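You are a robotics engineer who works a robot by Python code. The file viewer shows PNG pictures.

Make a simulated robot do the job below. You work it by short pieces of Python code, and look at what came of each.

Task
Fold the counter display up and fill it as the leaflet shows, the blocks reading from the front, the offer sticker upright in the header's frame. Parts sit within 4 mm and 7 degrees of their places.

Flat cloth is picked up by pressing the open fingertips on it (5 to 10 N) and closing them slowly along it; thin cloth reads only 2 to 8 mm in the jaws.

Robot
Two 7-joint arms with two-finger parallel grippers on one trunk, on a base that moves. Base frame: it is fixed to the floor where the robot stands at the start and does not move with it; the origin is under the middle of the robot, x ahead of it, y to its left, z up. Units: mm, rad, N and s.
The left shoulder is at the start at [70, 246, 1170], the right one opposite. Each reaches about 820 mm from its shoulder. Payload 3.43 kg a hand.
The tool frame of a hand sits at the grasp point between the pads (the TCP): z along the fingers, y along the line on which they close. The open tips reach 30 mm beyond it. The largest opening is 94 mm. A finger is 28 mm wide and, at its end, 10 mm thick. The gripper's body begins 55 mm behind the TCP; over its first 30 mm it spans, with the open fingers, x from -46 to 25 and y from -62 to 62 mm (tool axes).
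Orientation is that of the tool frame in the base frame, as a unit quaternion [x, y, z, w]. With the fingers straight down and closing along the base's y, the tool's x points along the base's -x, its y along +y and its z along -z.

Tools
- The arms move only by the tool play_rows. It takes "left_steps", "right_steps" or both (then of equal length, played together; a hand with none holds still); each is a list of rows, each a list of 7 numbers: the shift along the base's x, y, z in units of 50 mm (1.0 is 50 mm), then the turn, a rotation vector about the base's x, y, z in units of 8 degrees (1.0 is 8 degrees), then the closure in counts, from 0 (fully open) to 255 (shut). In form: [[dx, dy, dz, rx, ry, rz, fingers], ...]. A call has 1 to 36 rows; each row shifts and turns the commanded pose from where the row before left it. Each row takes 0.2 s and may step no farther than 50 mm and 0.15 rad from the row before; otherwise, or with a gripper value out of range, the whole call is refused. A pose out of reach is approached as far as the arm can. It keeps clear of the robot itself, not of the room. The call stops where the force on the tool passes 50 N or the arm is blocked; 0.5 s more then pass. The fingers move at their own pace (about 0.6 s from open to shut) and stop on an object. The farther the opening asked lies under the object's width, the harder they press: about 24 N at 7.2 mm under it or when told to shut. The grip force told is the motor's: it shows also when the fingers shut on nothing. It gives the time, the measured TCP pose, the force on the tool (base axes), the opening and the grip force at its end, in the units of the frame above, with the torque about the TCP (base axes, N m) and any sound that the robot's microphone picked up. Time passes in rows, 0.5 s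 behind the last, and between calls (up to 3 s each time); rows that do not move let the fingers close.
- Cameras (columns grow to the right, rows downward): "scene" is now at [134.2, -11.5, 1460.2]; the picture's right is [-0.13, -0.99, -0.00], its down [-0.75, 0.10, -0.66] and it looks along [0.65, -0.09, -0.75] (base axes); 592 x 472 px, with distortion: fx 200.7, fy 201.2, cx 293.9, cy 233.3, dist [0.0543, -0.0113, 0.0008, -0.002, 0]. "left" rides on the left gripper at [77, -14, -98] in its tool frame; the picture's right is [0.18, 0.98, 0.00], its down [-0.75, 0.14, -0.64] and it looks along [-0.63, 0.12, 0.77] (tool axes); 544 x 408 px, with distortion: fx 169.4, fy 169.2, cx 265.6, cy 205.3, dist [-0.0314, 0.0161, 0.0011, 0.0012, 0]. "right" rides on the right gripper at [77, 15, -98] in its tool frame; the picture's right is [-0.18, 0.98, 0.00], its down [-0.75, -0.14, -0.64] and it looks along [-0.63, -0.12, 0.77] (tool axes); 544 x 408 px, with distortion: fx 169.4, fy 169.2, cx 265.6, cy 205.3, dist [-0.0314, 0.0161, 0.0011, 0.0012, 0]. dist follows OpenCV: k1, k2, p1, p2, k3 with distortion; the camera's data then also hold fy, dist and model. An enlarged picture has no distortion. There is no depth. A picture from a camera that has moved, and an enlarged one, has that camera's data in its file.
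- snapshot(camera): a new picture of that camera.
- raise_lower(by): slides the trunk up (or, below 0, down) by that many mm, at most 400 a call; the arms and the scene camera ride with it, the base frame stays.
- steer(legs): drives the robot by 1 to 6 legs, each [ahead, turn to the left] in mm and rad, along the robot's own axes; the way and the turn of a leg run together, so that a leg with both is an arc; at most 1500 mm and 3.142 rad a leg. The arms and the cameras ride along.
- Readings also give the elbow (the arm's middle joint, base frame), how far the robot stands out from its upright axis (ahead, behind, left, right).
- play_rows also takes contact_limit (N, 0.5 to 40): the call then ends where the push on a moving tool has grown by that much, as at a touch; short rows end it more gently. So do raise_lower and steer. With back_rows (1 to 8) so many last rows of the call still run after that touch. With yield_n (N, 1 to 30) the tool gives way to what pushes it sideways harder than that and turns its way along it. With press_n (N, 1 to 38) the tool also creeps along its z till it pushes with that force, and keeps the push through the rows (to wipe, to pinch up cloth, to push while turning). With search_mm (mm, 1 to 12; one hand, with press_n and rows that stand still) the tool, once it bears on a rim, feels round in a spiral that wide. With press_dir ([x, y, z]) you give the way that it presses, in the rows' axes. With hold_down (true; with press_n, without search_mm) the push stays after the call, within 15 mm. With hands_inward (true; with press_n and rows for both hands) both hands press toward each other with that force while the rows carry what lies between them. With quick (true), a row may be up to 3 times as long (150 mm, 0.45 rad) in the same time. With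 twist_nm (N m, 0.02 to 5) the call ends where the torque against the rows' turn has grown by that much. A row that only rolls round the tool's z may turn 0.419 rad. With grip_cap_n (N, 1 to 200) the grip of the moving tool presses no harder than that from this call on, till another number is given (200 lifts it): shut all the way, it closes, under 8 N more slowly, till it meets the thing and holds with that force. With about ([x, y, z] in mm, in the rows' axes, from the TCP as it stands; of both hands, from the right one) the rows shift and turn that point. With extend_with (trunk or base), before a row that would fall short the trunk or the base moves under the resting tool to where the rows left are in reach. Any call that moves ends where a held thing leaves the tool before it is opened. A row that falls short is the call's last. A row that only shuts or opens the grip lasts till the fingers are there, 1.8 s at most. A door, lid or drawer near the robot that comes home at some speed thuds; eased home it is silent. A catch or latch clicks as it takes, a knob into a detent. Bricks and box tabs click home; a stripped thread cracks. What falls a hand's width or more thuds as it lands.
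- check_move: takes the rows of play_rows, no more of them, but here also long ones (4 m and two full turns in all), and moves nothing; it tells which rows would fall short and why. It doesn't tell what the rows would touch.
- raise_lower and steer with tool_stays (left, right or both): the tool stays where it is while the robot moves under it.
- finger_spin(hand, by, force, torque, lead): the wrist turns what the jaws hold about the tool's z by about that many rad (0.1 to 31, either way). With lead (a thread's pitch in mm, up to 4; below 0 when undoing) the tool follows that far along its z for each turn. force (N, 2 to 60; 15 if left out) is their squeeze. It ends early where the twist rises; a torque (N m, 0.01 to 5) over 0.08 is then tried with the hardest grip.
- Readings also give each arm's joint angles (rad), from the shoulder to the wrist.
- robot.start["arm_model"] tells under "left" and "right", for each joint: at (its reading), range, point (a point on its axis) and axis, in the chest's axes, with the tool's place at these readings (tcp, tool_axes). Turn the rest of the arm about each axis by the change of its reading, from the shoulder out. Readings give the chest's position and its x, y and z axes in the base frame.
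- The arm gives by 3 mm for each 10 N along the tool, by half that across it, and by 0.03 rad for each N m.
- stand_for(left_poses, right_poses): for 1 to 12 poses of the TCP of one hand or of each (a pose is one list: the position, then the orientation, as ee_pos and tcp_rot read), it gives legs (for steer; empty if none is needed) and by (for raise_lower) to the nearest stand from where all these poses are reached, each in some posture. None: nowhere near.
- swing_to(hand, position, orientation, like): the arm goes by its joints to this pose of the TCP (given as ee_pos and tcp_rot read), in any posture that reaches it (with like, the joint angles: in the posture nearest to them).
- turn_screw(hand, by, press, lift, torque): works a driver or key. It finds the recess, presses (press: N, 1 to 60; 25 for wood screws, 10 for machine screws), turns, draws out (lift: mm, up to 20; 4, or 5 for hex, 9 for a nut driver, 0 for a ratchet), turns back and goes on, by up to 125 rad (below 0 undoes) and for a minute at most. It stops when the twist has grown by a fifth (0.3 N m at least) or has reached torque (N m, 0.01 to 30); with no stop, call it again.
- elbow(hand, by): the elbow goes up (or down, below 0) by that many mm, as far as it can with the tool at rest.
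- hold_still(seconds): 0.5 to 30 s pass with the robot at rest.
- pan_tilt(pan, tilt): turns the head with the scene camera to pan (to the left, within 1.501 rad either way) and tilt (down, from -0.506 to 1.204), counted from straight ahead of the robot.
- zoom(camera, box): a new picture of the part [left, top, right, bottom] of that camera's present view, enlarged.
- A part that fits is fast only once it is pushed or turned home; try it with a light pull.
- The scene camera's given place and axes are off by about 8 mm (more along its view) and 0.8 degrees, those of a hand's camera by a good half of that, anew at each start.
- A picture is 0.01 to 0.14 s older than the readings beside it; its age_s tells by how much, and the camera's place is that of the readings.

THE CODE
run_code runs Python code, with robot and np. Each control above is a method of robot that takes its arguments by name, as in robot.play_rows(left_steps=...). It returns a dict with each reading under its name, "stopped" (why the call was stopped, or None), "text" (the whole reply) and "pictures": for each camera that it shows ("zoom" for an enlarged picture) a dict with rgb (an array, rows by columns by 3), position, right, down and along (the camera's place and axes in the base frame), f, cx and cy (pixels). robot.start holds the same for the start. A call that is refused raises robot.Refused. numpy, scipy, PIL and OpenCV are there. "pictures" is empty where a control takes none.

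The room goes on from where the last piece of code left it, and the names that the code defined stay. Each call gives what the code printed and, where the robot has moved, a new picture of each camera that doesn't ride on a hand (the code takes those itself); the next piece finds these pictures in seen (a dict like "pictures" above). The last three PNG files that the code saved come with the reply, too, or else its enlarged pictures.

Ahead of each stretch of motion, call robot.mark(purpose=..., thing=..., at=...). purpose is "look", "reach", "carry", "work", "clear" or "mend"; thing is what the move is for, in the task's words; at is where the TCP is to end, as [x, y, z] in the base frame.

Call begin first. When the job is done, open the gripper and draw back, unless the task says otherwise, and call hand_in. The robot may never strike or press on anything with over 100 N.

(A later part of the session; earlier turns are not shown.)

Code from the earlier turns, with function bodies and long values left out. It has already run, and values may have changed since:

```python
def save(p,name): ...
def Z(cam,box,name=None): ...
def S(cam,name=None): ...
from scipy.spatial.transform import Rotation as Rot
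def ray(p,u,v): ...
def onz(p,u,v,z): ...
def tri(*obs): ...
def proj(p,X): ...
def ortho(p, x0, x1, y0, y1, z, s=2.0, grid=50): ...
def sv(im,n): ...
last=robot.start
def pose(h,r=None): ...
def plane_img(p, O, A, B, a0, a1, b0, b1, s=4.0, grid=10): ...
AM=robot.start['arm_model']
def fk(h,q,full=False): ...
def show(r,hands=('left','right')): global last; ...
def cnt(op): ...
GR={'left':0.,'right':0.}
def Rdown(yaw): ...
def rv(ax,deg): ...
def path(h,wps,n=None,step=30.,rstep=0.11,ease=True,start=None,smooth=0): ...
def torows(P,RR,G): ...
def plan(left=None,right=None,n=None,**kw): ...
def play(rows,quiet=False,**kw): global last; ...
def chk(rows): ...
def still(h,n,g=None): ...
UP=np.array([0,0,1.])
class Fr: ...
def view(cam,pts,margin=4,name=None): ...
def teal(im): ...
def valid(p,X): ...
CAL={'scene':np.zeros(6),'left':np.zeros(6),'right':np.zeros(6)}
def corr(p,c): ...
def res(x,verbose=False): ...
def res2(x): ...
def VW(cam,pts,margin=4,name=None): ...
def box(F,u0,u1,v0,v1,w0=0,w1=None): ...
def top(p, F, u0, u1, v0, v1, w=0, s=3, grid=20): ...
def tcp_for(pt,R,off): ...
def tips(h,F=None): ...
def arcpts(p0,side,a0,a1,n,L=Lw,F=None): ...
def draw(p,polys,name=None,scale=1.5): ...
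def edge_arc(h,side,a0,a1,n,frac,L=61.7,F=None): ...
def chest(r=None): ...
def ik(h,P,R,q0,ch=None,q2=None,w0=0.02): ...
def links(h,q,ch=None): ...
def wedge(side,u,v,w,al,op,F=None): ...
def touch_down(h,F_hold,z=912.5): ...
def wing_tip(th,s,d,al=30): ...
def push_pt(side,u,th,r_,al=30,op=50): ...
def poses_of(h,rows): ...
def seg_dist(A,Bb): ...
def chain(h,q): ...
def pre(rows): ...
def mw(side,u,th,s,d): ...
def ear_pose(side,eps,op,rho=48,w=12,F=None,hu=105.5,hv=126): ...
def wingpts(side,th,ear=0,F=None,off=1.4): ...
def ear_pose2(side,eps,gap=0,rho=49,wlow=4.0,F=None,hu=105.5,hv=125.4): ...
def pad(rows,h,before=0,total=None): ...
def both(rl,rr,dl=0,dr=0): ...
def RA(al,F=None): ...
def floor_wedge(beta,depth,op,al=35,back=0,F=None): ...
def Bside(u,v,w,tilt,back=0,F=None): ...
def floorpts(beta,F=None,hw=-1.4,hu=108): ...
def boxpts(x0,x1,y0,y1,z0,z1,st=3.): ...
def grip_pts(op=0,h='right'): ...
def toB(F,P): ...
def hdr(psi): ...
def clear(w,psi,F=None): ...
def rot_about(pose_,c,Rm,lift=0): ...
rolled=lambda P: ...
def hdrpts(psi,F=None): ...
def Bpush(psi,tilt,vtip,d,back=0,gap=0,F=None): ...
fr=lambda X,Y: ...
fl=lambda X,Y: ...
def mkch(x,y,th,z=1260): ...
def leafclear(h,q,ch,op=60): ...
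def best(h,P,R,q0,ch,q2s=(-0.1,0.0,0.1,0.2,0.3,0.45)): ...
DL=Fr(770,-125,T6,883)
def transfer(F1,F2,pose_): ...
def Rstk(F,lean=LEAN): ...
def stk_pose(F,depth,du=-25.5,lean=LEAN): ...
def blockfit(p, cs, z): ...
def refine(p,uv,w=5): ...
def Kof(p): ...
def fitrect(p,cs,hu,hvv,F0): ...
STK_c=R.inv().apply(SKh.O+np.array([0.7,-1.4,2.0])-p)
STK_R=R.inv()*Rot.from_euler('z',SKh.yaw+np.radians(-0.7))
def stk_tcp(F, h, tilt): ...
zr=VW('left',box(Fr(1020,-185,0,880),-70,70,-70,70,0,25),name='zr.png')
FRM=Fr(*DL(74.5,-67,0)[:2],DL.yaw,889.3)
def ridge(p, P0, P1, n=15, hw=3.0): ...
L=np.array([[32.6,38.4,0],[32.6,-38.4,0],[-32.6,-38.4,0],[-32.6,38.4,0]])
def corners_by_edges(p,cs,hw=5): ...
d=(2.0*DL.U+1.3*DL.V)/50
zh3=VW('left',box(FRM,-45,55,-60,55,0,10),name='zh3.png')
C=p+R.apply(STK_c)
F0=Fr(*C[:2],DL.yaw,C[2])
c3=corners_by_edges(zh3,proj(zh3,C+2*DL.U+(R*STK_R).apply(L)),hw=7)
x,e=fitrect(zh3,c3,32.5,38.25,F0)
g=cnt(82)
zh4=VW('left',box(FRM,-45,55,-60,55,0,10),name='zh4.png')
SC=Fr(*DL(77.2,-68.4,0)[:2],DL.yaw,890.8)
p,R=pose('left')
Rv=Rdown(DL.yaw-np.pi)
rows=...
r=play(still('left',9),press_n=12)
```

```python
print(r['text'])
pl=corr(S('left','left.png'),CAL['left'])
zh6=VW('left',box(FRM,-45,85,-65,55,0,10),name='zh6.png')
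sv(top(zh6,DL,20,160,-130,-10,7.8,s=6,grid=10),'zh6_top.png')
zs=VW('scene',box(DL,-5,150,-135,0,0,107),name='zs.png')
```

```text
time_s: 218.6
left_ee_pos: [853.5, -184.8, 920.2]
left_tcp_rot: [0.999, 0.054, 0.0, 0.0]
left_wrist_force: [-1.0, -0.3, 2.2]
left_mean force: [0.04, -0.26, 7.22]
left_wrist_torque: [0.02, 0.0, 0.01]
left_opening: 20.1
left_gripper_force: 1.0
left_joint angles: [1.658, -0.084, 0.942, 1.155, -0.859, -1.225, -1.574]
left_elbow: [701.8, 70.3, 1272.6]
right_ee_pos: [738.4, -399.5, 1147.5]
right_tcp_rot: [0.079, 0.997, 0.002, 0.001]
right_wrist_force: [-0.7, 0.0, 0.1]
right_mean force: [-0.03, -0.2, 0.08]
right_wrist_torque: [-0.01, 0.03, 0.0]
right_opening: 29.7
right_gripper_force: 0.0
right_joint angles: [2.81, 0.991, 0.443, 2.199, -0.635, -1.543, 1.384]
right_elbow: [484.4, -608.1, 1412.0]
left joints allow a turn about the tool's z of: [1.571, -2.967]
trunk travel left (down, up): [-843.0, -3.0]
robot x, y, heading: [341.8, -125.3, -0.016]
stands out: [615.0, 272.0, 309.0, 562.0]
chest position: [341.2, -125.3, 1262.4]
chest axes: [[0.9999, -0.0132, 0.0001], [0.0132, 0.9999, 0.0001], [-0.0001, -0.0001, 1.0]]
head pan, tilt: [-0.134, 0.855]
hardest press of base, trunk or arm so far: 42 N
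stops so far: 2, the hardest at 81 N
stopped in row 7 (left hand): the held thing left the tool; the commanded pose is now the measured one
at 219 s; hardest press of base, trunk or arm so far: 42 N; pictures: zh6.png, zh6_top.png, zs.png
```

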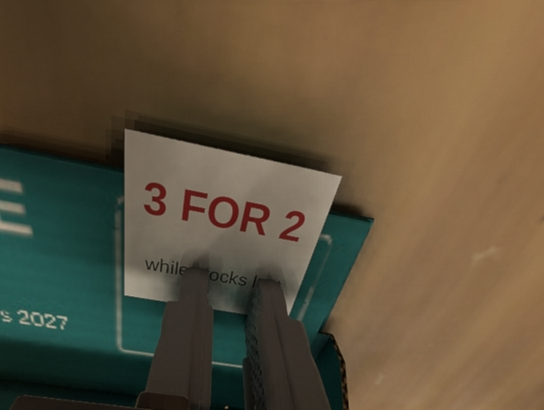

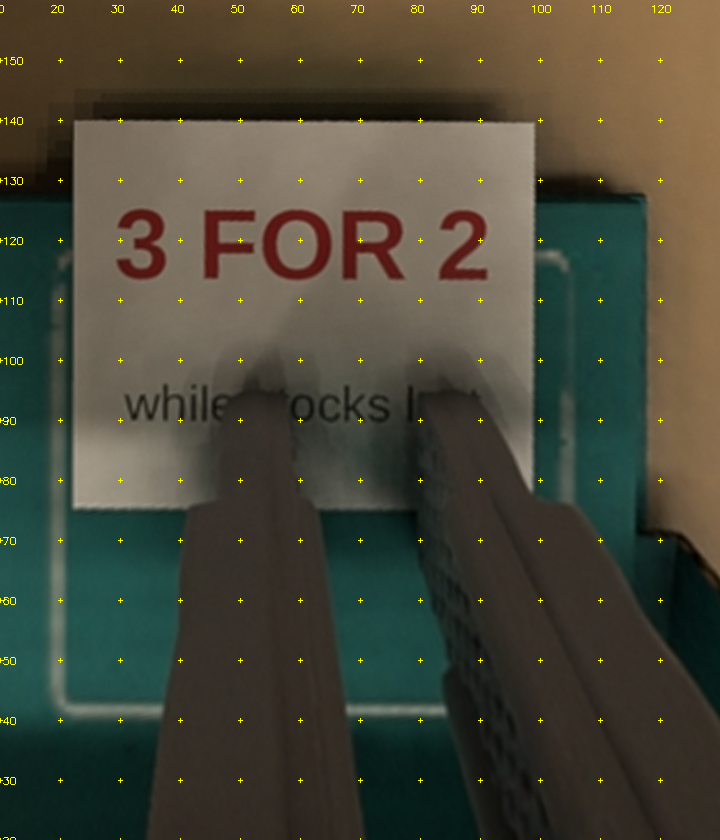

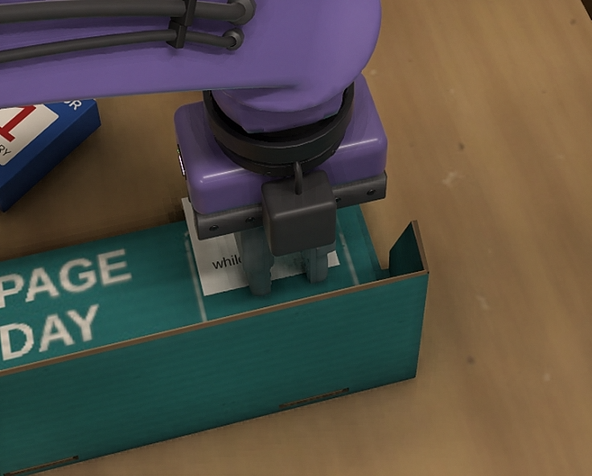

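```python
S2=Fr(*DL(107.5,-60.7,0)[:2],DL.yaw-np.radians(0.2),890.6)
gp=(S2(36.5,0,30-4),Rdown(S2.yaw-np.pi))
robot.mark(purpose='mend',thing='offer sticker',at=[float(x) for x in gp[0]])
print('red near corner',onz(zr,197,114,902.5),DL.inv(onz(zr,197,114,902.5)))
p,R=pose('left')
rows=plan(left=[(p+[0,0,10],R,GR['left'])],n=2); 
rows2=torows(*path('left',[(gp[0]+[0,0,17],gp[1],cnt(88))],start=(p+[0,0,10],R),step=20))
rows['left_steps']+=[[0,0,0.05,0,0,0,GR['left']]]+rows2
pre(rows)
r=play(rows)
pl=corr(S('left','left.png'),CAL['left'])
zh7=VW('left',box(FRM,-45,85,-65,55,0,10),name='zh7.png')
sv(top(zh7,DL,20,160,-130,-10,7.8,s=6,grid=10),'zh7_top.png')
```

```text
red near corner [ 971.85 -173.18  902.5 ] [195.71 -69.01  19.5 ]
left qend [ 1.56 -0.14  1.    0.79 -0.76 -1.39 -1.78] q2min -0.14 err 0.0 elbow [ 696.   51. 1245.]
min arm-arm axis distance 264 rows 9
CHECK: every row is in reach
t 221.6 stopped: None
left [ 920.6 -171.2  936.7] F [-0.2 -0.6 -0.2] T [0.01, 0.01, 0.0] open 88.2 g 0.1 q [1.57, -0.15, 0.98, 0.79, -0.74, -1.38, -1.79]
right [ 738.7 -399.6 1147.4] F [ 0.7 -0.5 -0.7] T [0.02, 0.02, 0.06] open 29.7 g 0.1 q [2.81, 0.99, 0.44, 2.2, -0.64, -1.54, 1.38]
  >> left joints allow a turn about the tool's z of: [1.222, -4.363]
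  >> hardest press of base, trunk or arm so far: 42 N
  >> stops so far: 2, the hardest at 81 N
at 222 s; hardest press of base, trunk or arm so far: 42 N; pictures: scene, left.png, zh7.png, zh7_top.png
```

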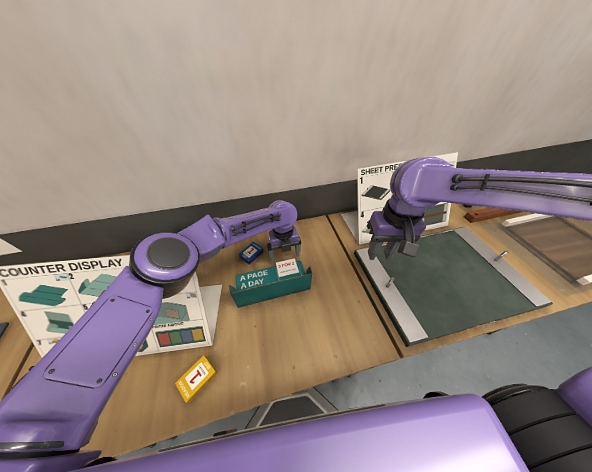

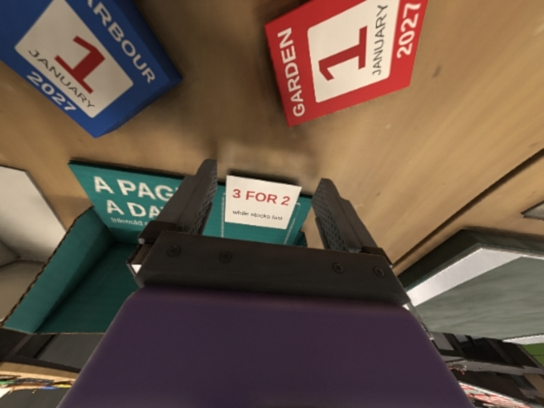

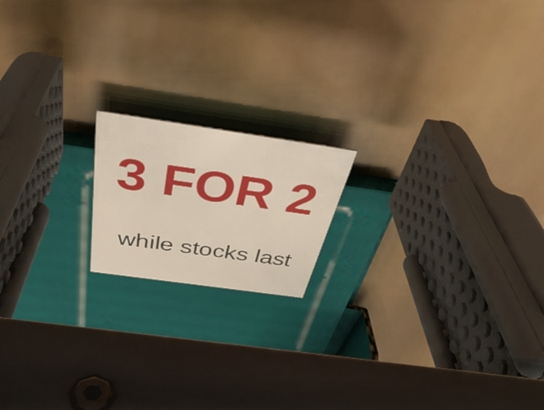

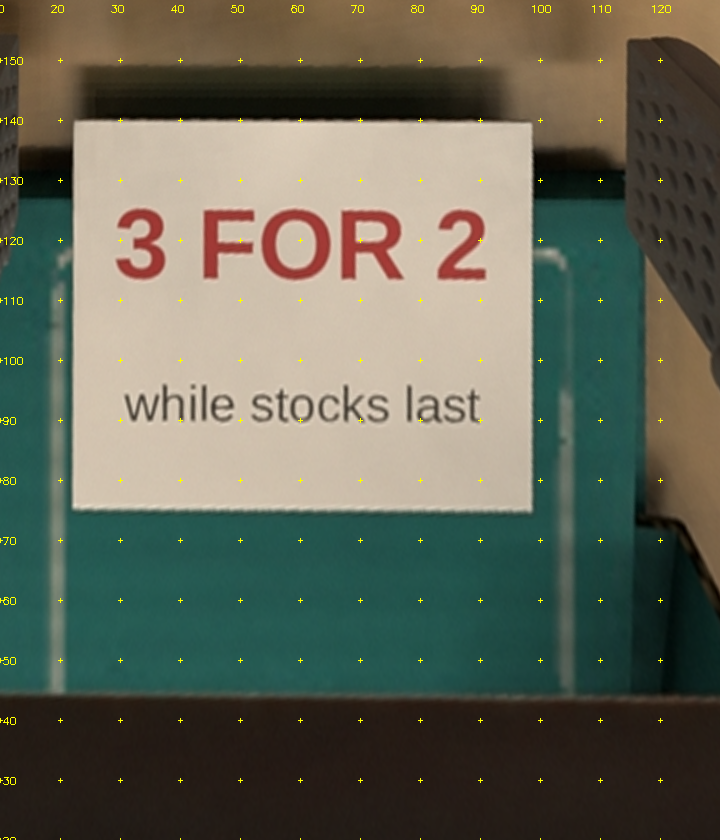

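```python
zr2=VW('left',box(Fr(1005,-195,0,880),-60,55,-65,65,0,25),name='zr2.png')
zb2=VW('left',box(Fr(969.5,-45,0,880),-55,55,-55,55,0,25))
rows=plan(left=[gp],n=4); r=play(rows,contact_limit=3)
tips('left',DL)
r=play(still('left',3,255),grip_cap_n=4)
za=VW('left',box(FRM,-45,85,-65,55,0,10),name='za.png')
```

```text
t 223.0 stopped: None
left [ 918.8 -170.9  915. ] F [0.5 0.1 0.3] T [0.0, 0.01, 0.03] open 88.2 g 0.1 q [1.53, -0.17, 0.96, 0.75, -0.75, -1.35, -1.81]
right [ 738.7 -399.7 1147.4] F [0.1 0.5 0. ] T [0.01, 0.03, 0.03] open 29.7 g 0.1 q [2.81, 0.99, 0.44, 2.2, -0.64, -1.54, 1.38]
  >> left joints allow a turn about the tool's z of: [1.222, -5.061]
  >> hardest press of base, trunk or arm so far: 42 N
  >> stops so far: 2, the hardest at 81 N
 finger 1 [[157.2, -105.2, 1.8], [129.2, -105.2, 1.8], [157.2, -115.2, 1.8], [129.2, -115.2, 1.8]]
 finger -1 [[157.1, -17.0, 2.2], [129.1, -17.0, 2.2], [157.1, -7.0, 2.2], [129.1, -7.0, 2.2]]
t 224.7 stopped: None
left [ 920.1 -170.3  915. ] F [-0.4  1.2 -0.2] T [0.04, 0.0, -0.02] open 75.7 g 5.2 q [1.53, -0.16, 0.96, 0.76, -0.76, -1.34, -1.81]
right [ 738.7 -399.6 1147.4] F [ 0.1 -0.3  0.3] T [0.03, 0.04, -0.01] open 29.7 g 0.3 q [2.81, 0.99, 0.44, 2.2, -0.64, -1.54, 1.38]
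  >> left joints allow a turn about the tool's z of: [1.222, -5.061]
  >> hardest press of base, trunk or arm so far: 42 N
  >> stops so far: 2, the hardest at 81 N
at 225 s; hardest press of base, trunk or arm so far: 42 N; pictures: scene, zr2.png, za.png
```

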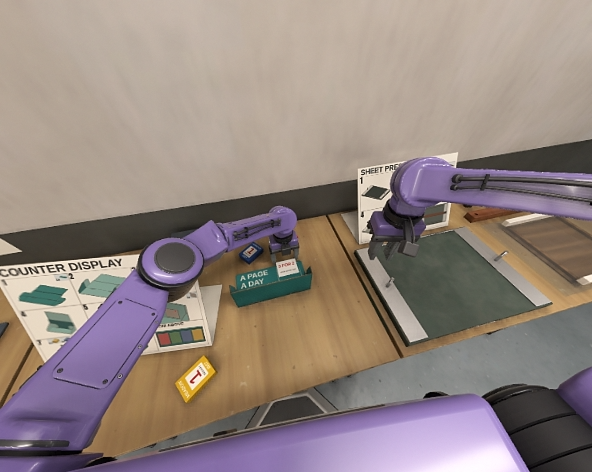

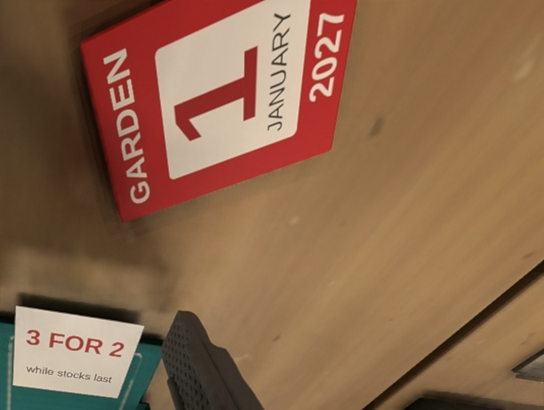

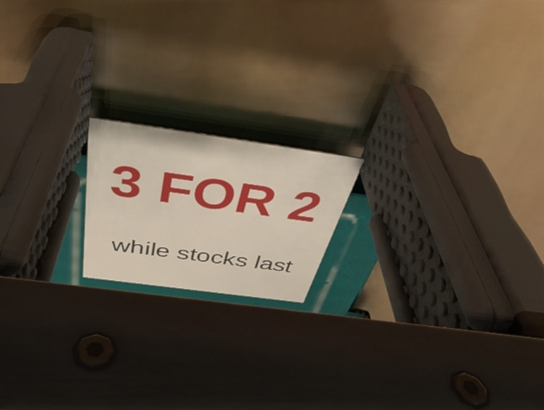

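```python
sA=VW('scene',box(DL,20,150,-135,0,0,40),name='sA.png')
PA=pose('left')
r=play({'left_steps':[[0,0,3/50,0,0,0,255],[0,0,3/50,0,0,0,255],[0,0,3/50,0,0,0,255]]},contact_limit=3)
sB=VW('scene',box(DL,20,150,-135,0,0,40),name='sB.png')
zb=VW('left',box(FRM,-45,85,-65,55,0,10),name='zb.png')
```

```text
t 225.8 stopped: None
left [ 920.8 -170.1  923.4] F [-0.7 -0.2  0.5] T [-0.02, -0.02, 0.02] open 75.6 g 5.0 q [1.55, -0.16, 0.96, 0.78, -0.75, -1.35, -1.8]
right [ 738.7 -399.6 1147.4] F [-0.4  0.6 -0.1] T [-0.03, -0.01, -0.01] open 29.7 g 0.1 q [2.81, 0.99, 0.44, 2.2, -0.64, -1.54, 1.38]
  >> left joints allow a turn about the tool's z of: [1.222, -5.061]
  >> hardest press of base, trunk or arm so far: 42 N
  >> stops so far: 2, the hardest at 81 N
at 226 s; hardest press of base, trunk or arm so far: 42 N; pictures: scene, sA.png, sB.png, zb.png
```

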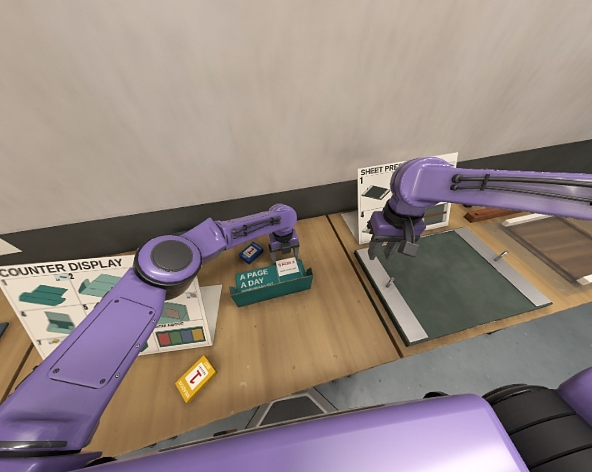

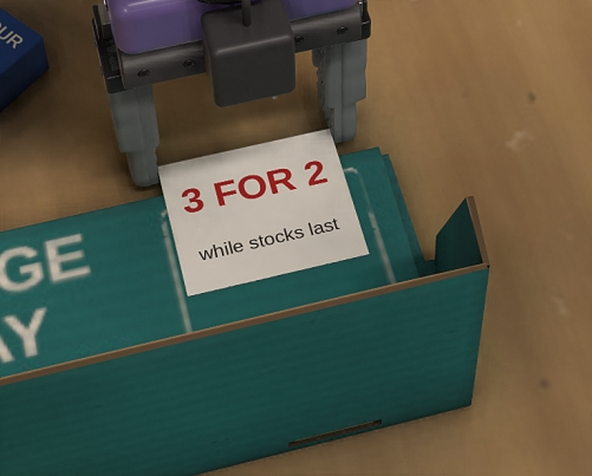

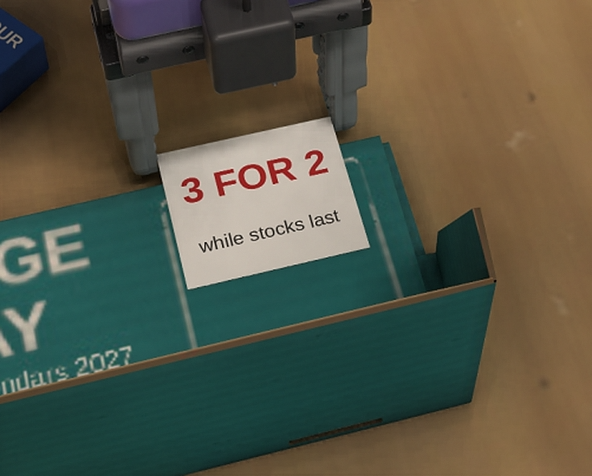

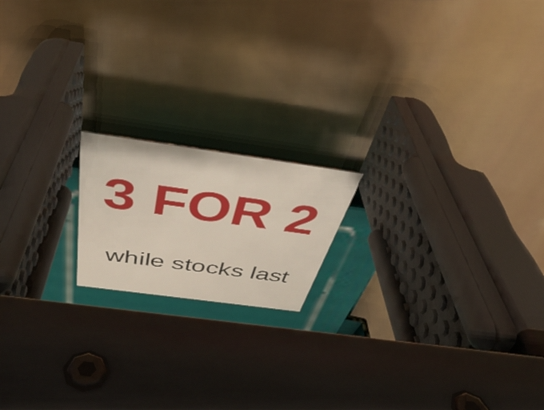

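```python
ps=corr(S('scene'),CAL['scene'])
zq=corr(Z('scene',[320,140,470,260],'zq.png'),CAL['scene'])
pr=corr(S('right','right.png'),CAL['right'])
print(onz(ps,360,243,880.2),onz(ps,343,212,880.2),onz(ps,358,166,1145),onz(ps,458,152,1145))
```

```text
[ 954.01 -493.79  880.2 ] [1149.07 -482.87  880.2 ] [1110.96 -478.58 1145.  ] [1136.07 -888.79 1145.  ]
at 226 s; hardest press of base, trunk or arm so far: 42 N; pictures: zq.png, right.png
```

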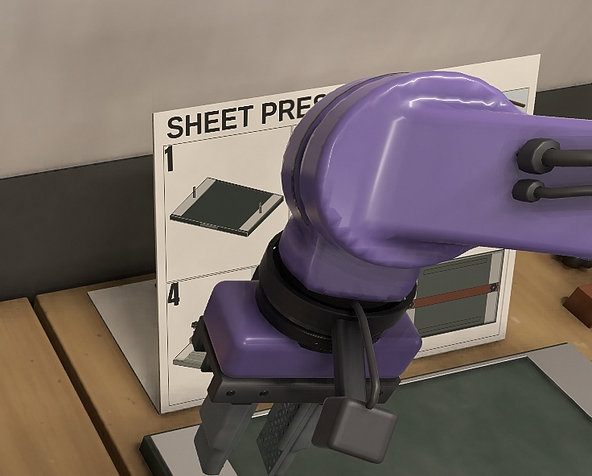

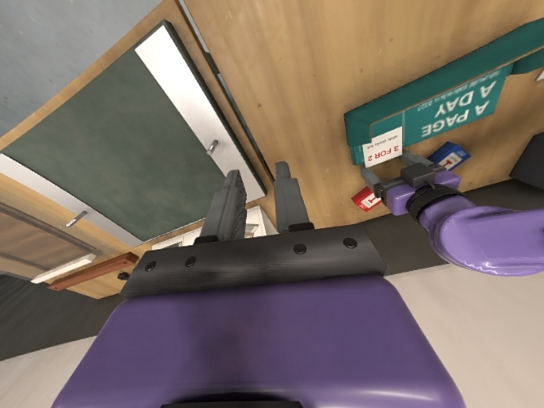

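```python
from scipy.spatial import cKDTree
def Rslant(t,psi,F=DL):
    d=rv(UP,-psi).apply(F.V); t=np.radians(t); z=np.sin(t)*d-np.cos(t)*UP; x=np.cos(t)*d+np.sin(t)*UP
    return Rot.from_matrix(np.stack([x,np.cross(z,x),z],1))
pL,RL=pose('left'); FL,BL=grip_pts(76,'left'); LTg=cKDTree(np.vstack([pL+[0,0,dz]+RL.apply(np.vstack([FL,BL])) for dz in(-8,10,25)]))
wallR=np.array([DL(u,v,w) for w in np.arange(0,108,3) for u in np.arange(0,(73 if w<30 else 73-(w-30)*48/77)+1,3) for v in(-118,-126)]+[DL(3,v,w) for v in np.arange(-125,130,4) for w in np.arange(0,108,4)])
WT=cKDTree(wallR); FR_,BR_=grip_pts(0,'right')
for t in (45,50,55):
  for psi in (0,15):
    R=Rslant(t,psi); P=tcp_for(DL(105,-109,7.5),R,[-14,0,30]); G=P+R.apply(np.vstack([FR_,BR_])); GB_=P+R.apply(BR_)
    q,e=ik('right',P,R,last['right_joint angles']); Lk=links('right',q)
    print(t,psi,P.round(0),'left gap all/body %.0f %.0f wall %.0f zmin body %.0f'%(LTg.query(G)[0].min(),LTg.query(GB_)[0].min(),WT.query(G)[0].min(),GB_[:,2].min()),q.round(2),'e %.1f'%e,Lk[3].round(0),Lk[5].round(0))
```

```text
45 0 [ 887. -234.  922.] left gap all/body 2 2 wall 18 zmin body 928 [ 1.63  0.53  0.82  1.29  0.03 -0.9   1.58] e 0.0 [ 668. -502. 1257.] [ 901. -367. 1056.]
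45 15 [ 884. -234.  922.] left gap all/body 1 1 wall 7 zmin body 928 [ 1.68  0.61  0.79  1.49 -0.06 -0.56  1.65] e 0.0 [ 656. -524. 1268.] [ 863. -366. 1056.]
50 0 [ 887. -236.  921.] left gap all/body 11 12 wall 18 zmin body 921 [ 1.57  0.55  0.86  1.25  0.12 -0.96  1.5 ] e 0.0 [ 665. -508. 1243.] [ 902. -381. 1043.]
50 15 [ 884. -236.  921.] left gap all/body 11 11 wall 9 zmin body 921 [ 1.61  0.66  0.86  1.47  0.03 -0.59  1.53] e 0.0 [ 649. -536. 1251.] [ 861. -380. 1043.]
55 0 [ 888. -239.  919.] left gap all/body 11 26 wall 18 zmin body 913 [ 1.51  0.56  0.9   1.2   0.21 -1.03  1.43] e 0.0 [ 662. -511. 1229.] [ 904. -394. 1028.]
55 15 [ 883. -239.  919.] left gap all/body 12 25 wall 13 zmin body 913 [ 1.53  0.7   0.92  1.44  0.13 -0.64  1.41] e 0.0 [ 642. -543. 1236.] [ 859. -393. 1028.]
at 226 s; hardest press of base, trunk or arm so far: 42 N; pictures: none, as the robot has not moved
```

```python
RH=Rslant(55,0); PH=tcp_for(DL(103,-109,7.5),RH,[-14,0,30]); zt=RH.apply([0,0,1])
p,R=pose('right')
rr=plan(right=[(PH-70*zt+[-20,0,45],RH,255),(PH-12*zt+[0,0,10],RH,255)],step=26,rstep=0.135,smooth=2)
rl={'left_steps':[[0,0,-4/50,0,0,0,255],[0,0,-4/50,0,0,0,255]]}
rows=both(rl,rr); pre(rows)
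for p_,R_ in poses_of('right',rows)[-7:]:
    G=p_+R_.apply(np.vstack([FR_,BR_])); print(p_.round(0),'left %.0f wall %.0f'%(LTg.query(G)[0].min(),WT.query(G)[0].min()))
rr2=plan(right=[(PH-70*zt+[-20,0,45],RH,255),(PH-12*zt+[0,0,10],RH,255),(PH,RH,255)],step=26,rstep=0.135,smooth=2); chk(both(rl,rr2))
```

```text
left qend [ 1.53 -0.17  0.96  0.74 -0.75 -1.34 -1.82] q2min -0.17 err 0.0 elbow [ 694.   43. 1233.]
right qend [ 1.59  0.58  0.83  1.25  0.28 -1.04  1.42] q2min 0.58 err 0.0 elbow [ 660. -517. 1248.]
min arm-arm axis distance 124 rows 17
CHECK: every row is in reach
[ 851. -312. 1026.] left 55 wall 51
[ 862. -302. 1013.] left 41 wall 47
[ 870. -291.  997.] left 28 wall 43
[ 877. -279.  979.] left 15 wall 33
[ 881. -266.  961.] left 14 wall 23
[ 884. -256.  947.] left 20 wall 18
[ 887. -249.  936.] left 17 wall 21
CHECK: every row is in reach
at 226 s; hardest press of base, trunk or arm so far: 42 N; pictures: scene
```

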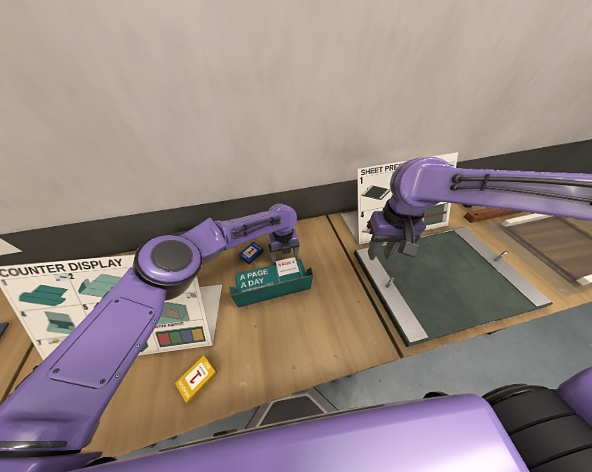

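```python
rr=plan(right=[(PH-70*zt+[-15,-20,12],RH,255),(PH-12*zt+[0,0,8],RH,255)],step=26,rstep=0.135,smooth=2)
rows=both(rl,rr)
m=min(LTg.query(p_+R_.apply(np.vstack([FR_,BR_])))[0].min() for p_,R_ in poses_of('right',rows)); mw=min(WT.query(p_+R_.apply(np.vstack([FR_,BR_])))[0].min() for p_,R_ in poses_of('right',rows)); print(m,mw)
assert m>15 and mw>12
robot.mark(purpose='mend',thing='header (hold it down to peel the sticker)',at=[float(x) for x in PH])
r=play(rows)
tips('right',DL)
sC=VW('scene',box(DL,40,160,-170,-20,0,40),name='sC.png')
zc=VW('right',box(DL,60,150,-130,-40,0,20),name='zc.png')
sv(top(zc,DL,40,160,-140,-10,7.8,s=6,grid=10),'zc_top.png')
```

```text
16.891796971819176 17.673348309002378
t 230.3 stopped: None
left [ 921.6 -169.5  915.9] F [-1.  -0.5 -0.6] T [-0.03, 0.01, -0.02] open 75.8 g 5.1 q [1.54, -0.16, 0.96, 0.77, -0.75, -1.34, -1.8]
right [ 887.6 -248.2  934.2] F [ 0.   0.9 -0.3] T [-0.02, 0.03, -0.03] open 0.0 g 18.8 q [1.61, 0.57, 0.8, 1.25, 0.31, -1.04, 1.4]
  >> left joints allow a turn about the tool's z of: [1.222, -5.061]
  >> right joints allow a turn about the tool's z of: [1.92, -5.061]
  >> hardest press of base, trunk or arm so far: 42 N
  >> stops so far: 2, the hardest at 81 N
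 finger 1 [[103.9, -102.2, 45.5], [103.9, -118.2, 22.5], [113.9, -102.2, 45.5], [113.9, -118.2, 22.5]]
 finger -1 [[103.9, -102.2, 45.5], [103.9, -118.2, 22.5], [93.9, -102.2, 45.5], [93.9, -118.3, 22.6]]
at 230 s; hardest press of base, trunk or arm so far: 42 N; pictures: scene, sC.png, zc.png, zc_top.png
```

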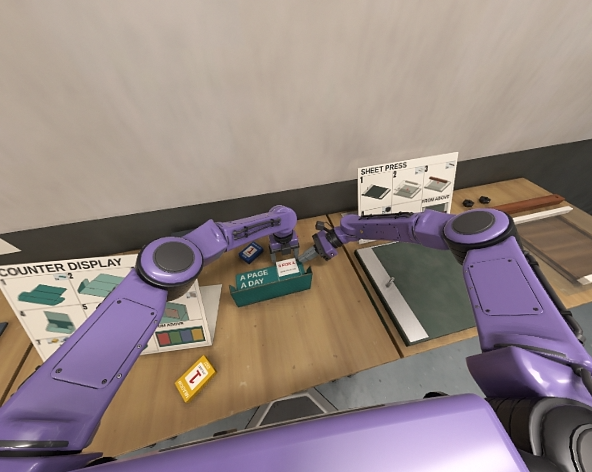

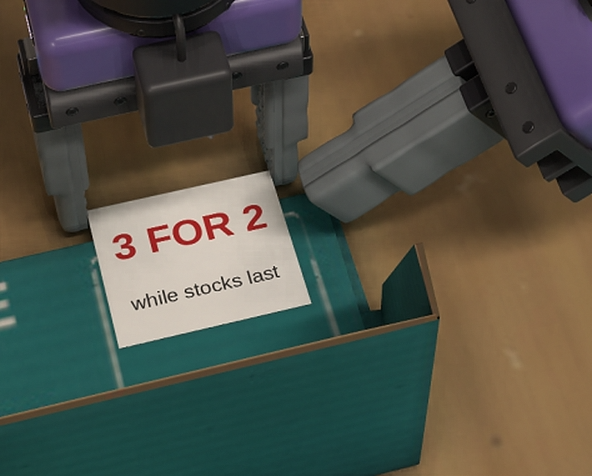

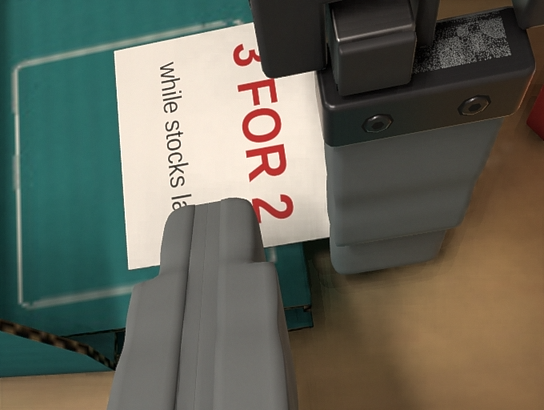

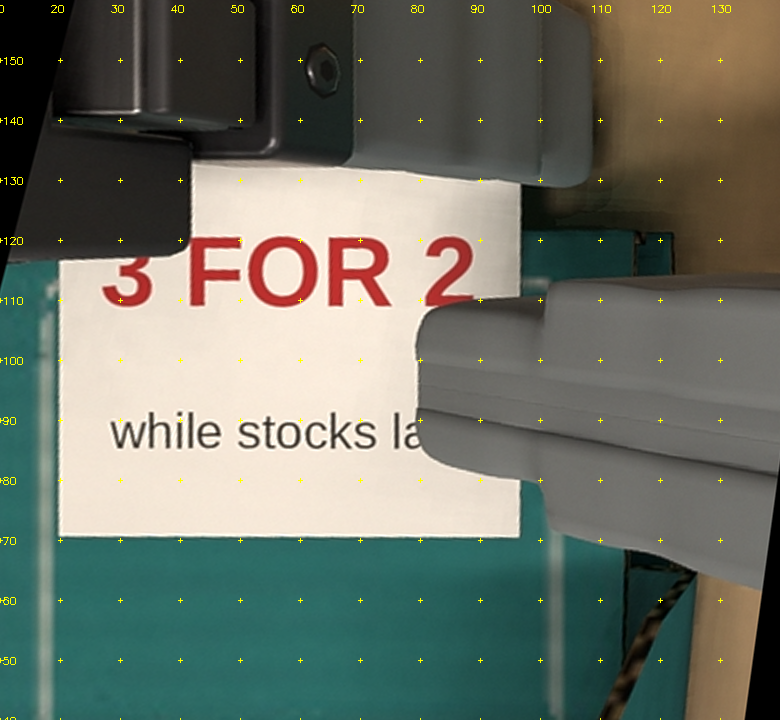

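```python
p,R=pose('right')
rows=plan(right=[(p+12*DL.V+[0,0,-9],R),(p+12*DL.V+[0,0,-14],R)],n=3)
r=play(rows,quiet=True); print(r['stopped'],r['right_wrist_force'])
r=play(still('right',8),press_n=18,press_dir=[0,0,-1],hold_down=True)
tips('right',DL)
r=play(still('left',3,255),grip_cap_n=14)
sC=VW('scene',box(DL,40,160,-170,-20,0,40),name='sC.png')
zc=VW('right',box(DL,60,150,-130,-40,0,20),name='zc.png')
za=VW('left',box(FRM,-45,85,-65,55,0,10),name='za.png')
```

```text
None [-0.1, -0.1, 0.0]
t 233.0 stopped: None
left [ 918.  -170.1  918.7] F [-0.1 -0.3  0.7] T [0.02, -0.03, -0.03] open 75.8 g 5.0 q [1.54, -0.16, 0.96, 0.77, -0.75, -1.34, -1.8]
right [ 886.  -237.2  917.2] F [-0.2  0.4 17.4] T [0.28, 0.05, 0.01] open 0.0 g 18.8 q [1.55, 0.53, 0.82, 1.2, 0.33, -1.03, 1.36]
  >> right joints allow a turn about the tool's z of: [1.92, -5.061]
  >> hardest press of base, trunk or arm so far: 42 N
  >> stops so far: 2, the hardest at 81 N
 finger 1 [[103.7, -91.0, 28.9], [103.8, -106.8, 5.7], [113.7, -91.0, 28.9], [113.8, -106.8, 5.8]]
 finger -1 [[103.7, -91.0, 28.9], [103.8, -106.8, 5.7], [93.7, -91.0, 28.8], [93.8, -106.8, 5.7]]
t 234.4 stopped: None
left [ 919.2 -169.6  916.9] F [-0.3  0.2  0.2] T [0.01, -0.01, 0.02] open 75.0 g 13.5 q [1.53, -0.17, 0.96, 0.75, -0.75, -1.34, -1.81]
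right [ 886.  -237.2  917.2] F [-0.6  1.4 17.1] T [0.32, 0.02, -0.03] open 0.0 g 18.5 q [1.55, 0.53, 0.82, 1.2, 0.33, -1.03, 1.36]
  >> left joints allow a turn about the tool's z of: [1.222, -5.061]
  >> hardest press of base, trunk or arm so far: 42 N
  >> stops so far: 2, the hardest at 81 N
at 234 s; hardest press of base, trunk or arm so far: 42 N; pictures: scene, sC.png, zc.png, za.png
```

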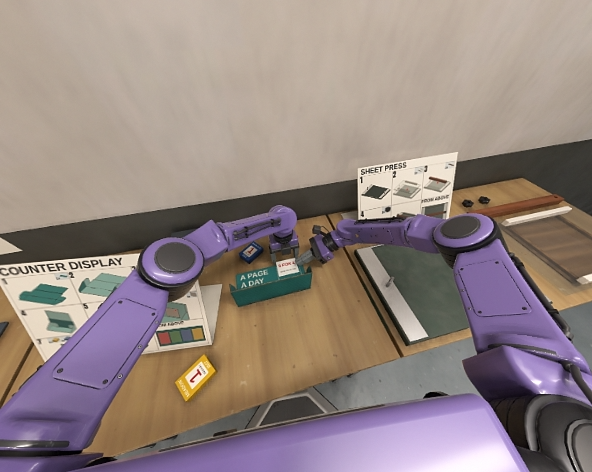

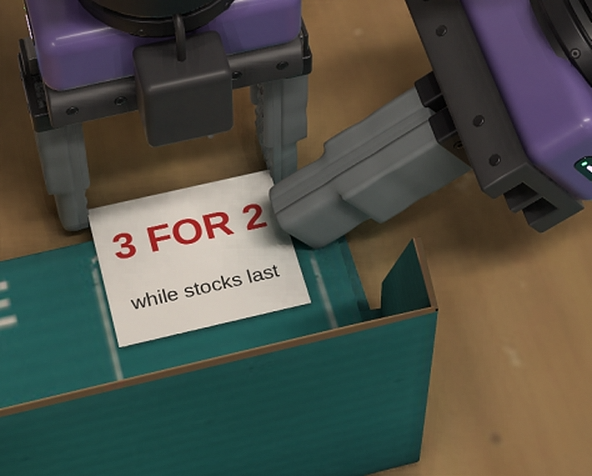

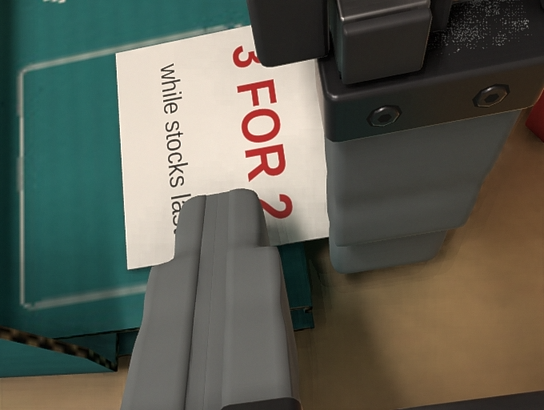

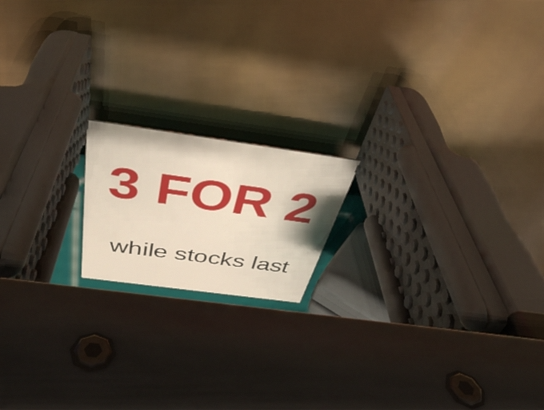

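```python
robot.mark(purpose='mend',thing='offer sticker (peel it off)',at=[919.2,-169.6,924.0])
r=play({'left_steps':[[0,0,2/50,0,0,0,255]]*4},contact_limit=10)
sD=VW('scene',box(DL,40,160,-170,-20,0,40),name='sD.png')
zd=VW('right',box(DL,60,150,-130,-40,0,20),name='zd.png')
za=VW('left',box(FRM,-45,85,-65,55,0,10),name='za.png')
```

```text
t 235.7 stopped: None
left [ 918.4 -169.6  924.2] F [-0.4 -0.7  0.5] T [0.01, -0.02, 0.0] open 75.0 g 13.2 q [1.56, -0.16, 0.96, 0.78, -0.74, -1.34, -1.8]
right [ 886.  -237.2  917.2] F [ 0.4  0.8 18. ] T [0.29, 0.03, -0.01] open 0.0 g 19.0 q [1.55, 0.53, 0.82, 1.2, 0.33, -1.03, 1.36]
  >> left joints allow a turn about the tool's z of: [1.222, -5.061]
  >> hardest press of base, trunk or arm so far: 42 N
  >> stops so far: 2, the hardest at 81 N
at 236 s; hardest press of base, trunk or arm so far: 42 N; pictures: scene, sD.png, zd.png, za.png
```

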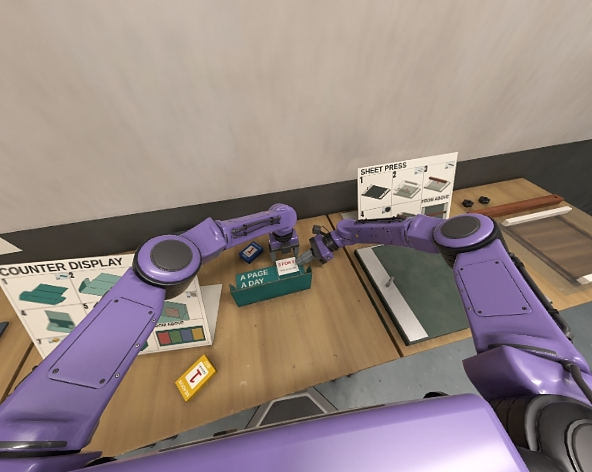

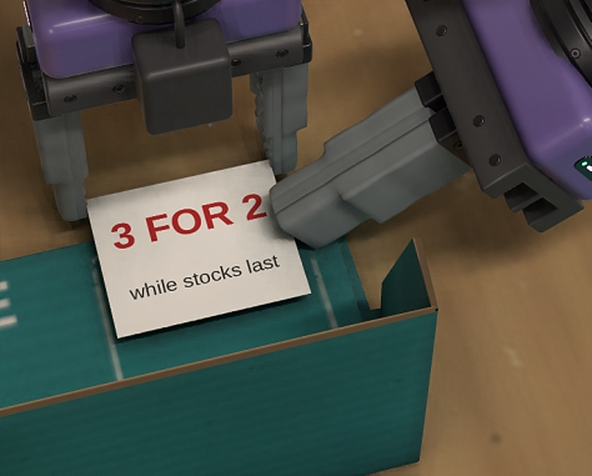

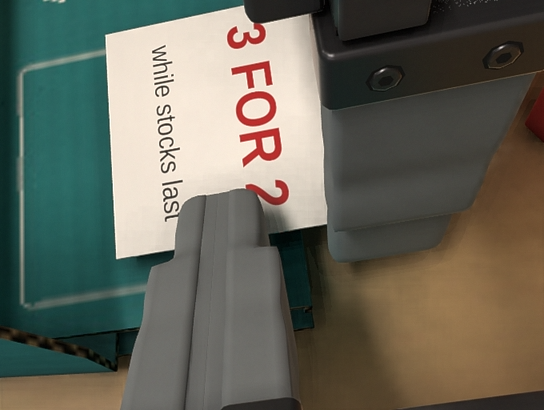

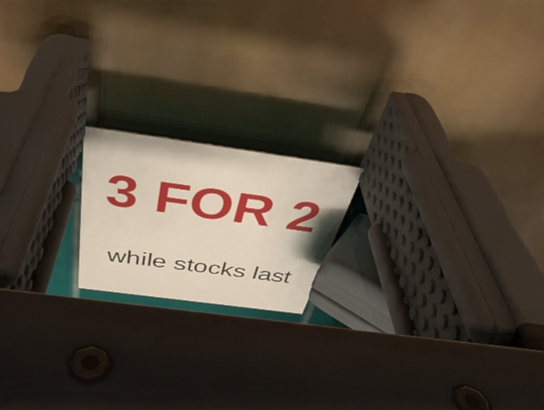

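```python
ps=VW('scene',box(DL,-5,130,-135,140,0,107),name='zs.png')
sv(plane_img(pl,DL(0,131,0),DL.U,UP,-10,100,-10,120,s=5,grid=10),'lw.png')
pr=corr(S('right','right.png'),CAL['right'])
```

```text
at 236 s; hardest press of base, trunk or arm so far: 42 N; pictures: zs.png, lw.png, right.png
```

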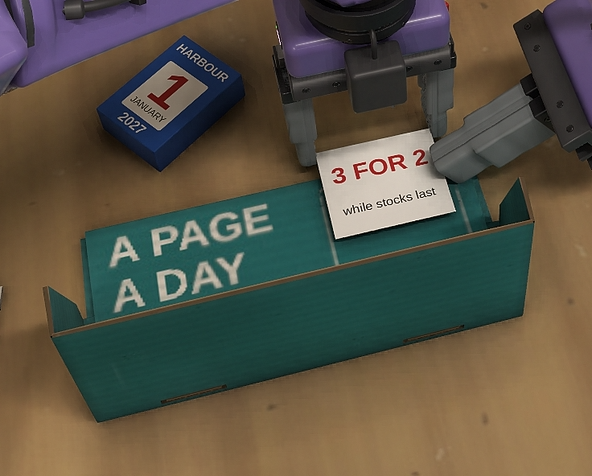

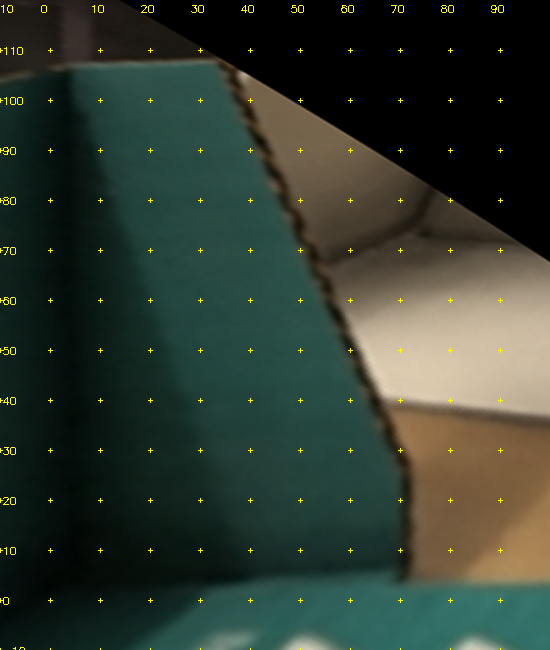

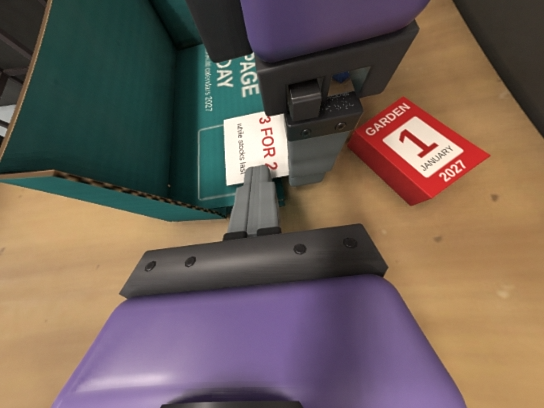

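```python
D2=Fr(*DL(2.3,6.5,0)[:2],DL.yaw-np.radians(0.2),883)
def wallgrip(F,th,cam,a=33,b=52,vw=-126,lean=0):
    t=np.radians(th); z=-(np.cos(t)*F.U+np.sin(t)*UP); x=(np.sin(t)*F.U-np.cos(t)*UP)*(1 if cam=='far' else -1)
    R=Rot.from_matrix(np.stack([x,np.cross(z,x),z],1)); ps_=(tcp_for(F(a,vw,b),R,[0,0,30]),R)
    return rot_about(ps_,F(0,vw,0),rv(UP,-lean))
def standpath(F,g,phis,slide=60):
    out=[]
    for ph in phis:
        s=np.clip((ph-40)/50,0,1); s=s*s*(3-2*s); P,R=rot_about(g,F(0,0,0),rv(F.V,-ph))
        out.append((P+slide*s*F.U+0.5*np.sin(np.radians(2*ph))*UP,R))
    return out
q0=np.array(last['right_joint angles'])
for cam in('far','near'):
  for th in (40,50,60):
    g=wallgrip(D2,th,cam)
    # follow from the present pose
    P,RR,_=path('right',[(g[0]+[0,-40,80],g[1]),g],step=25); q=q0.copy()
    for i in range(len(P)): q,e=ik('right',P[i],RR[i],q)
    qs=[q]; es=[e]
    for P_,R_ in standpath(D2,g,np.arange(6,91,6)): q,e=ik('right',P_,R_,q); qs.append(q); es.append(e)
    qs=np.array(qs); print(cam,th,'start',qs[0].round(2),'end',qs[-1].round(2),'q2min %.2f emax %.1f'%(qs[:,1].min(),max(es)),links('right',q)[3].round(0),links('right',q)[5].round(0), 'maxstep %.2f'%np.abs(np.diff(qs,axis=0)).max())
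print(np.round(AM['right']['range'],2))
```

```text
far 40 start [ 1.96 -0.4  -0.29  1.4   1.04 -1.54  3.  ] end [ 2.28 -0.29  0.31  2.25  0.13  0.84  2.86] q2min -0.40 emax 156.9 [ 633. -282. 1419.] [ 652. -257. 1084.] maxstep 0.22
far 50 start [ 2.03 -0.4  -0.23  1.46  1.01 -1.39  3.  ] end [ 2.2  -0.4   0.28  2.27  0.02  1.17  2.88] q2min -0.40 emax 126.6 [ 637. -254. 1393.] [ 625. -260. 1057.] maxstep 0.22
far 60 start [ 2.11 -0.4  -0.17  1.53  0.96 -1.23  3.  ] end [ 2.05 -0.4   0.26  2.25 -0.1   1.53  2.73] q2min -0.40 emax 97.2 [ 654. -255. 1358.] [ 603. -262. 1026.] maxstep 0.23
near 40 start [ 1.37 -0.14  0.82  0.29  0.51 -2.76  1.48] end [ 1.75  0.62  0.79  2.25 -2.35 -1.31  2.36] q2min -0.14 emax 0.0 [ 651. -526. 1285.] [ 652. -257. 1085.] maxstep 0.52
near 50 start [ 1.61  0.07  0.81  0.85  0.04 -2.08  1.14] end [ 1.77  0.5   0.65  2.27 -2.53 -1.47  2.68] q2min 0.07 emax 0.0 [ 666. -498. 1291.] [ 625. -260. 1057.] maxstep 0.23
near 60 start [ 1.75  0.16  0.78  1.15 -0.18 -1.73  1.05] end [ 1.7   0.42  0.58  2.25 -2.63 -1.71  2.91] q2min 0.16 emax 0.0 [ 676. -477. 1273.] [ 603. -262. 1026.] maxstep 0.28
[[-1.15  2.97]
 [-0.4   2.57]
 [-2.57  2.57]
 [ 0.03  2.51]
 [-2.86  2.86]
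 [-2.86  2.86]
 [-3.    3.  ]]
at 236 s; hardest press of base, trunk or arm so far: 42 N; pictures: none, as the robot has not moved
```

```python
pL,RL=pose('left'); p,R=pose('right')
tl=rot_about((pL-28*DL.U-1.5*DL.V+2*UP,RL),pL-28*DL.U-30*UP-14*DL.U,rv(DL.V,-3))
robot.mark(purpose='carry',thing='offer sticker',at=[float(x) for x in tl[0]])
rr=plan(right=[(p+[0,0,12]-6*zt,R),(p-75*zt+[0,0,18],R,cnt(26))],step=22,smooth=1)
rl=plan(left=[(pL+2*UP,RL),(pL+2*UP,RL)],n=1); rl['left_steps']+=[[0,0,0,0,0,0,255]]*4+torows(*path('left',[tl],start=(pL+2*UP,RL),n=5))
rows=both(rl,rr); r=play(rows)
tips('left',DL)
za=VW('left',box(D2,30,130,-130,-10,0,20),name='za.png')
zd=VW('right',box(D2,25,130,-125,-15,0,20),name='zd.png')
sD=VW('scene',box(D2,30,130,-135,-10,0,40),name='sD.png')
```

```text
t 238.9 stopped: None
left [ 889.9 -175.4  927.5] F [ 0.7 -0.1 -0.4] T [0.01, 0.01, 0.02] open 75.0 g 13.4 q [1.68, -0.09, 0.92, 1.08, -0.83, -1.22, -1.65]
right [ 891.2 -298.1  970.5] F [ 0.3 -0.3  0.2] T [0.01, 0.02, 0.01] open 25.6 g 0.0 q [1.74, 0.68, 0.75, 1.3, 0.32, -1.16, 1.46]
  >> left joints allow a turn about the tool's z of: [1.396, -3.316]
  >> right joints allow a turn about the tool's z of: [1.745, -5.061]
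  >> hardest press of base, trunk or arm so far: 42 N
  >> stops so far: 2, the hardest at 81 N
 finger 1 [[129.6, -100.3, 15.4], [101.6, -100.3, 14.0], [129.6, -110.3, 15.5], [101.6, -110.3, 14.0]]
 finger -1 [[129.5, -25.3, 15.1], [101.5, -25.3, 13.6], [129.5, -15.3, 15.0], [101.5, -15.3, 13.6]]
at 239 s; hardest press of base, trunk or arm so far: 42 N; pictures: scene, za.png, zd.png, sD.png
```

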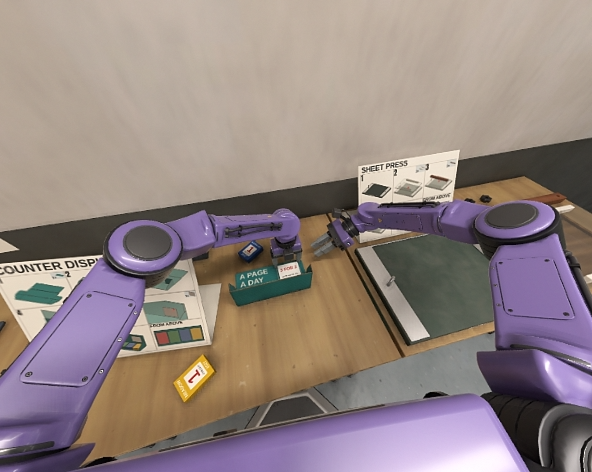

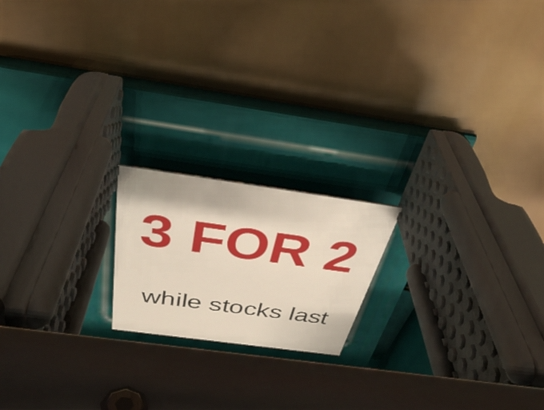

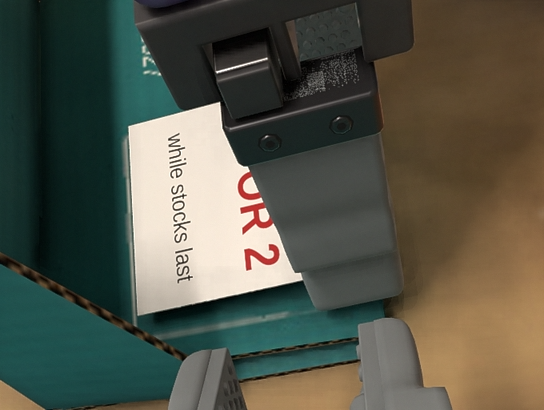

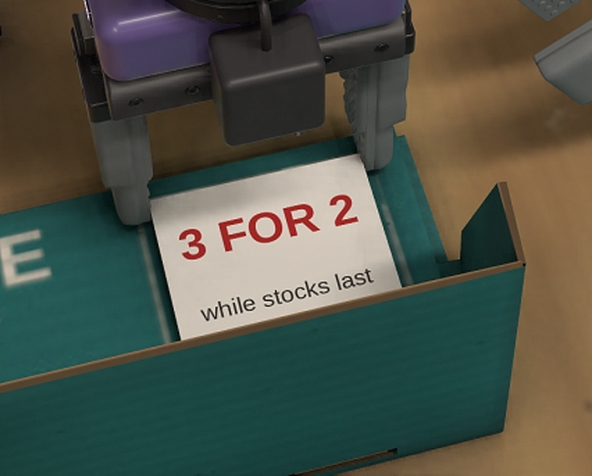

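```python
c3=corners_by_edges(za,[(119,165),(400,208),(340,355),(111,328)],hw=4); print(np.round(c3,1))
F0=Fr(*DL(80,-62,0)[:2],DL.yaw,900)
x,e=fitrect(za,c3,32.5,38.25,F0); print(DL.inv(F0.O+x[:3]).round(1),np.degrees(Rot.from_euler('z',-DL.yaw).apply(x[3:])).round(1),'res %.2f'%e)
sv(top(za,DL,30,140,-130,-10,7.5,s=7,grid=10),'za_top.png')
sv(top(zd,DL,20,130,-130,-10,7.5,s=7,grid=10),'zd_top.png')
```

```text
[[117.4 163.8]
 [402.5 207. ]
 [338.7 355.3]
 [111.4 328.9]]
[ 77.1 -61.3  17.4] [-0.2 -2.9 -0.2] res 0.16
at 239 s; hardest press of base, trunk or arm so far: 42 N; pictures: za_top.png, zd_top.png
```

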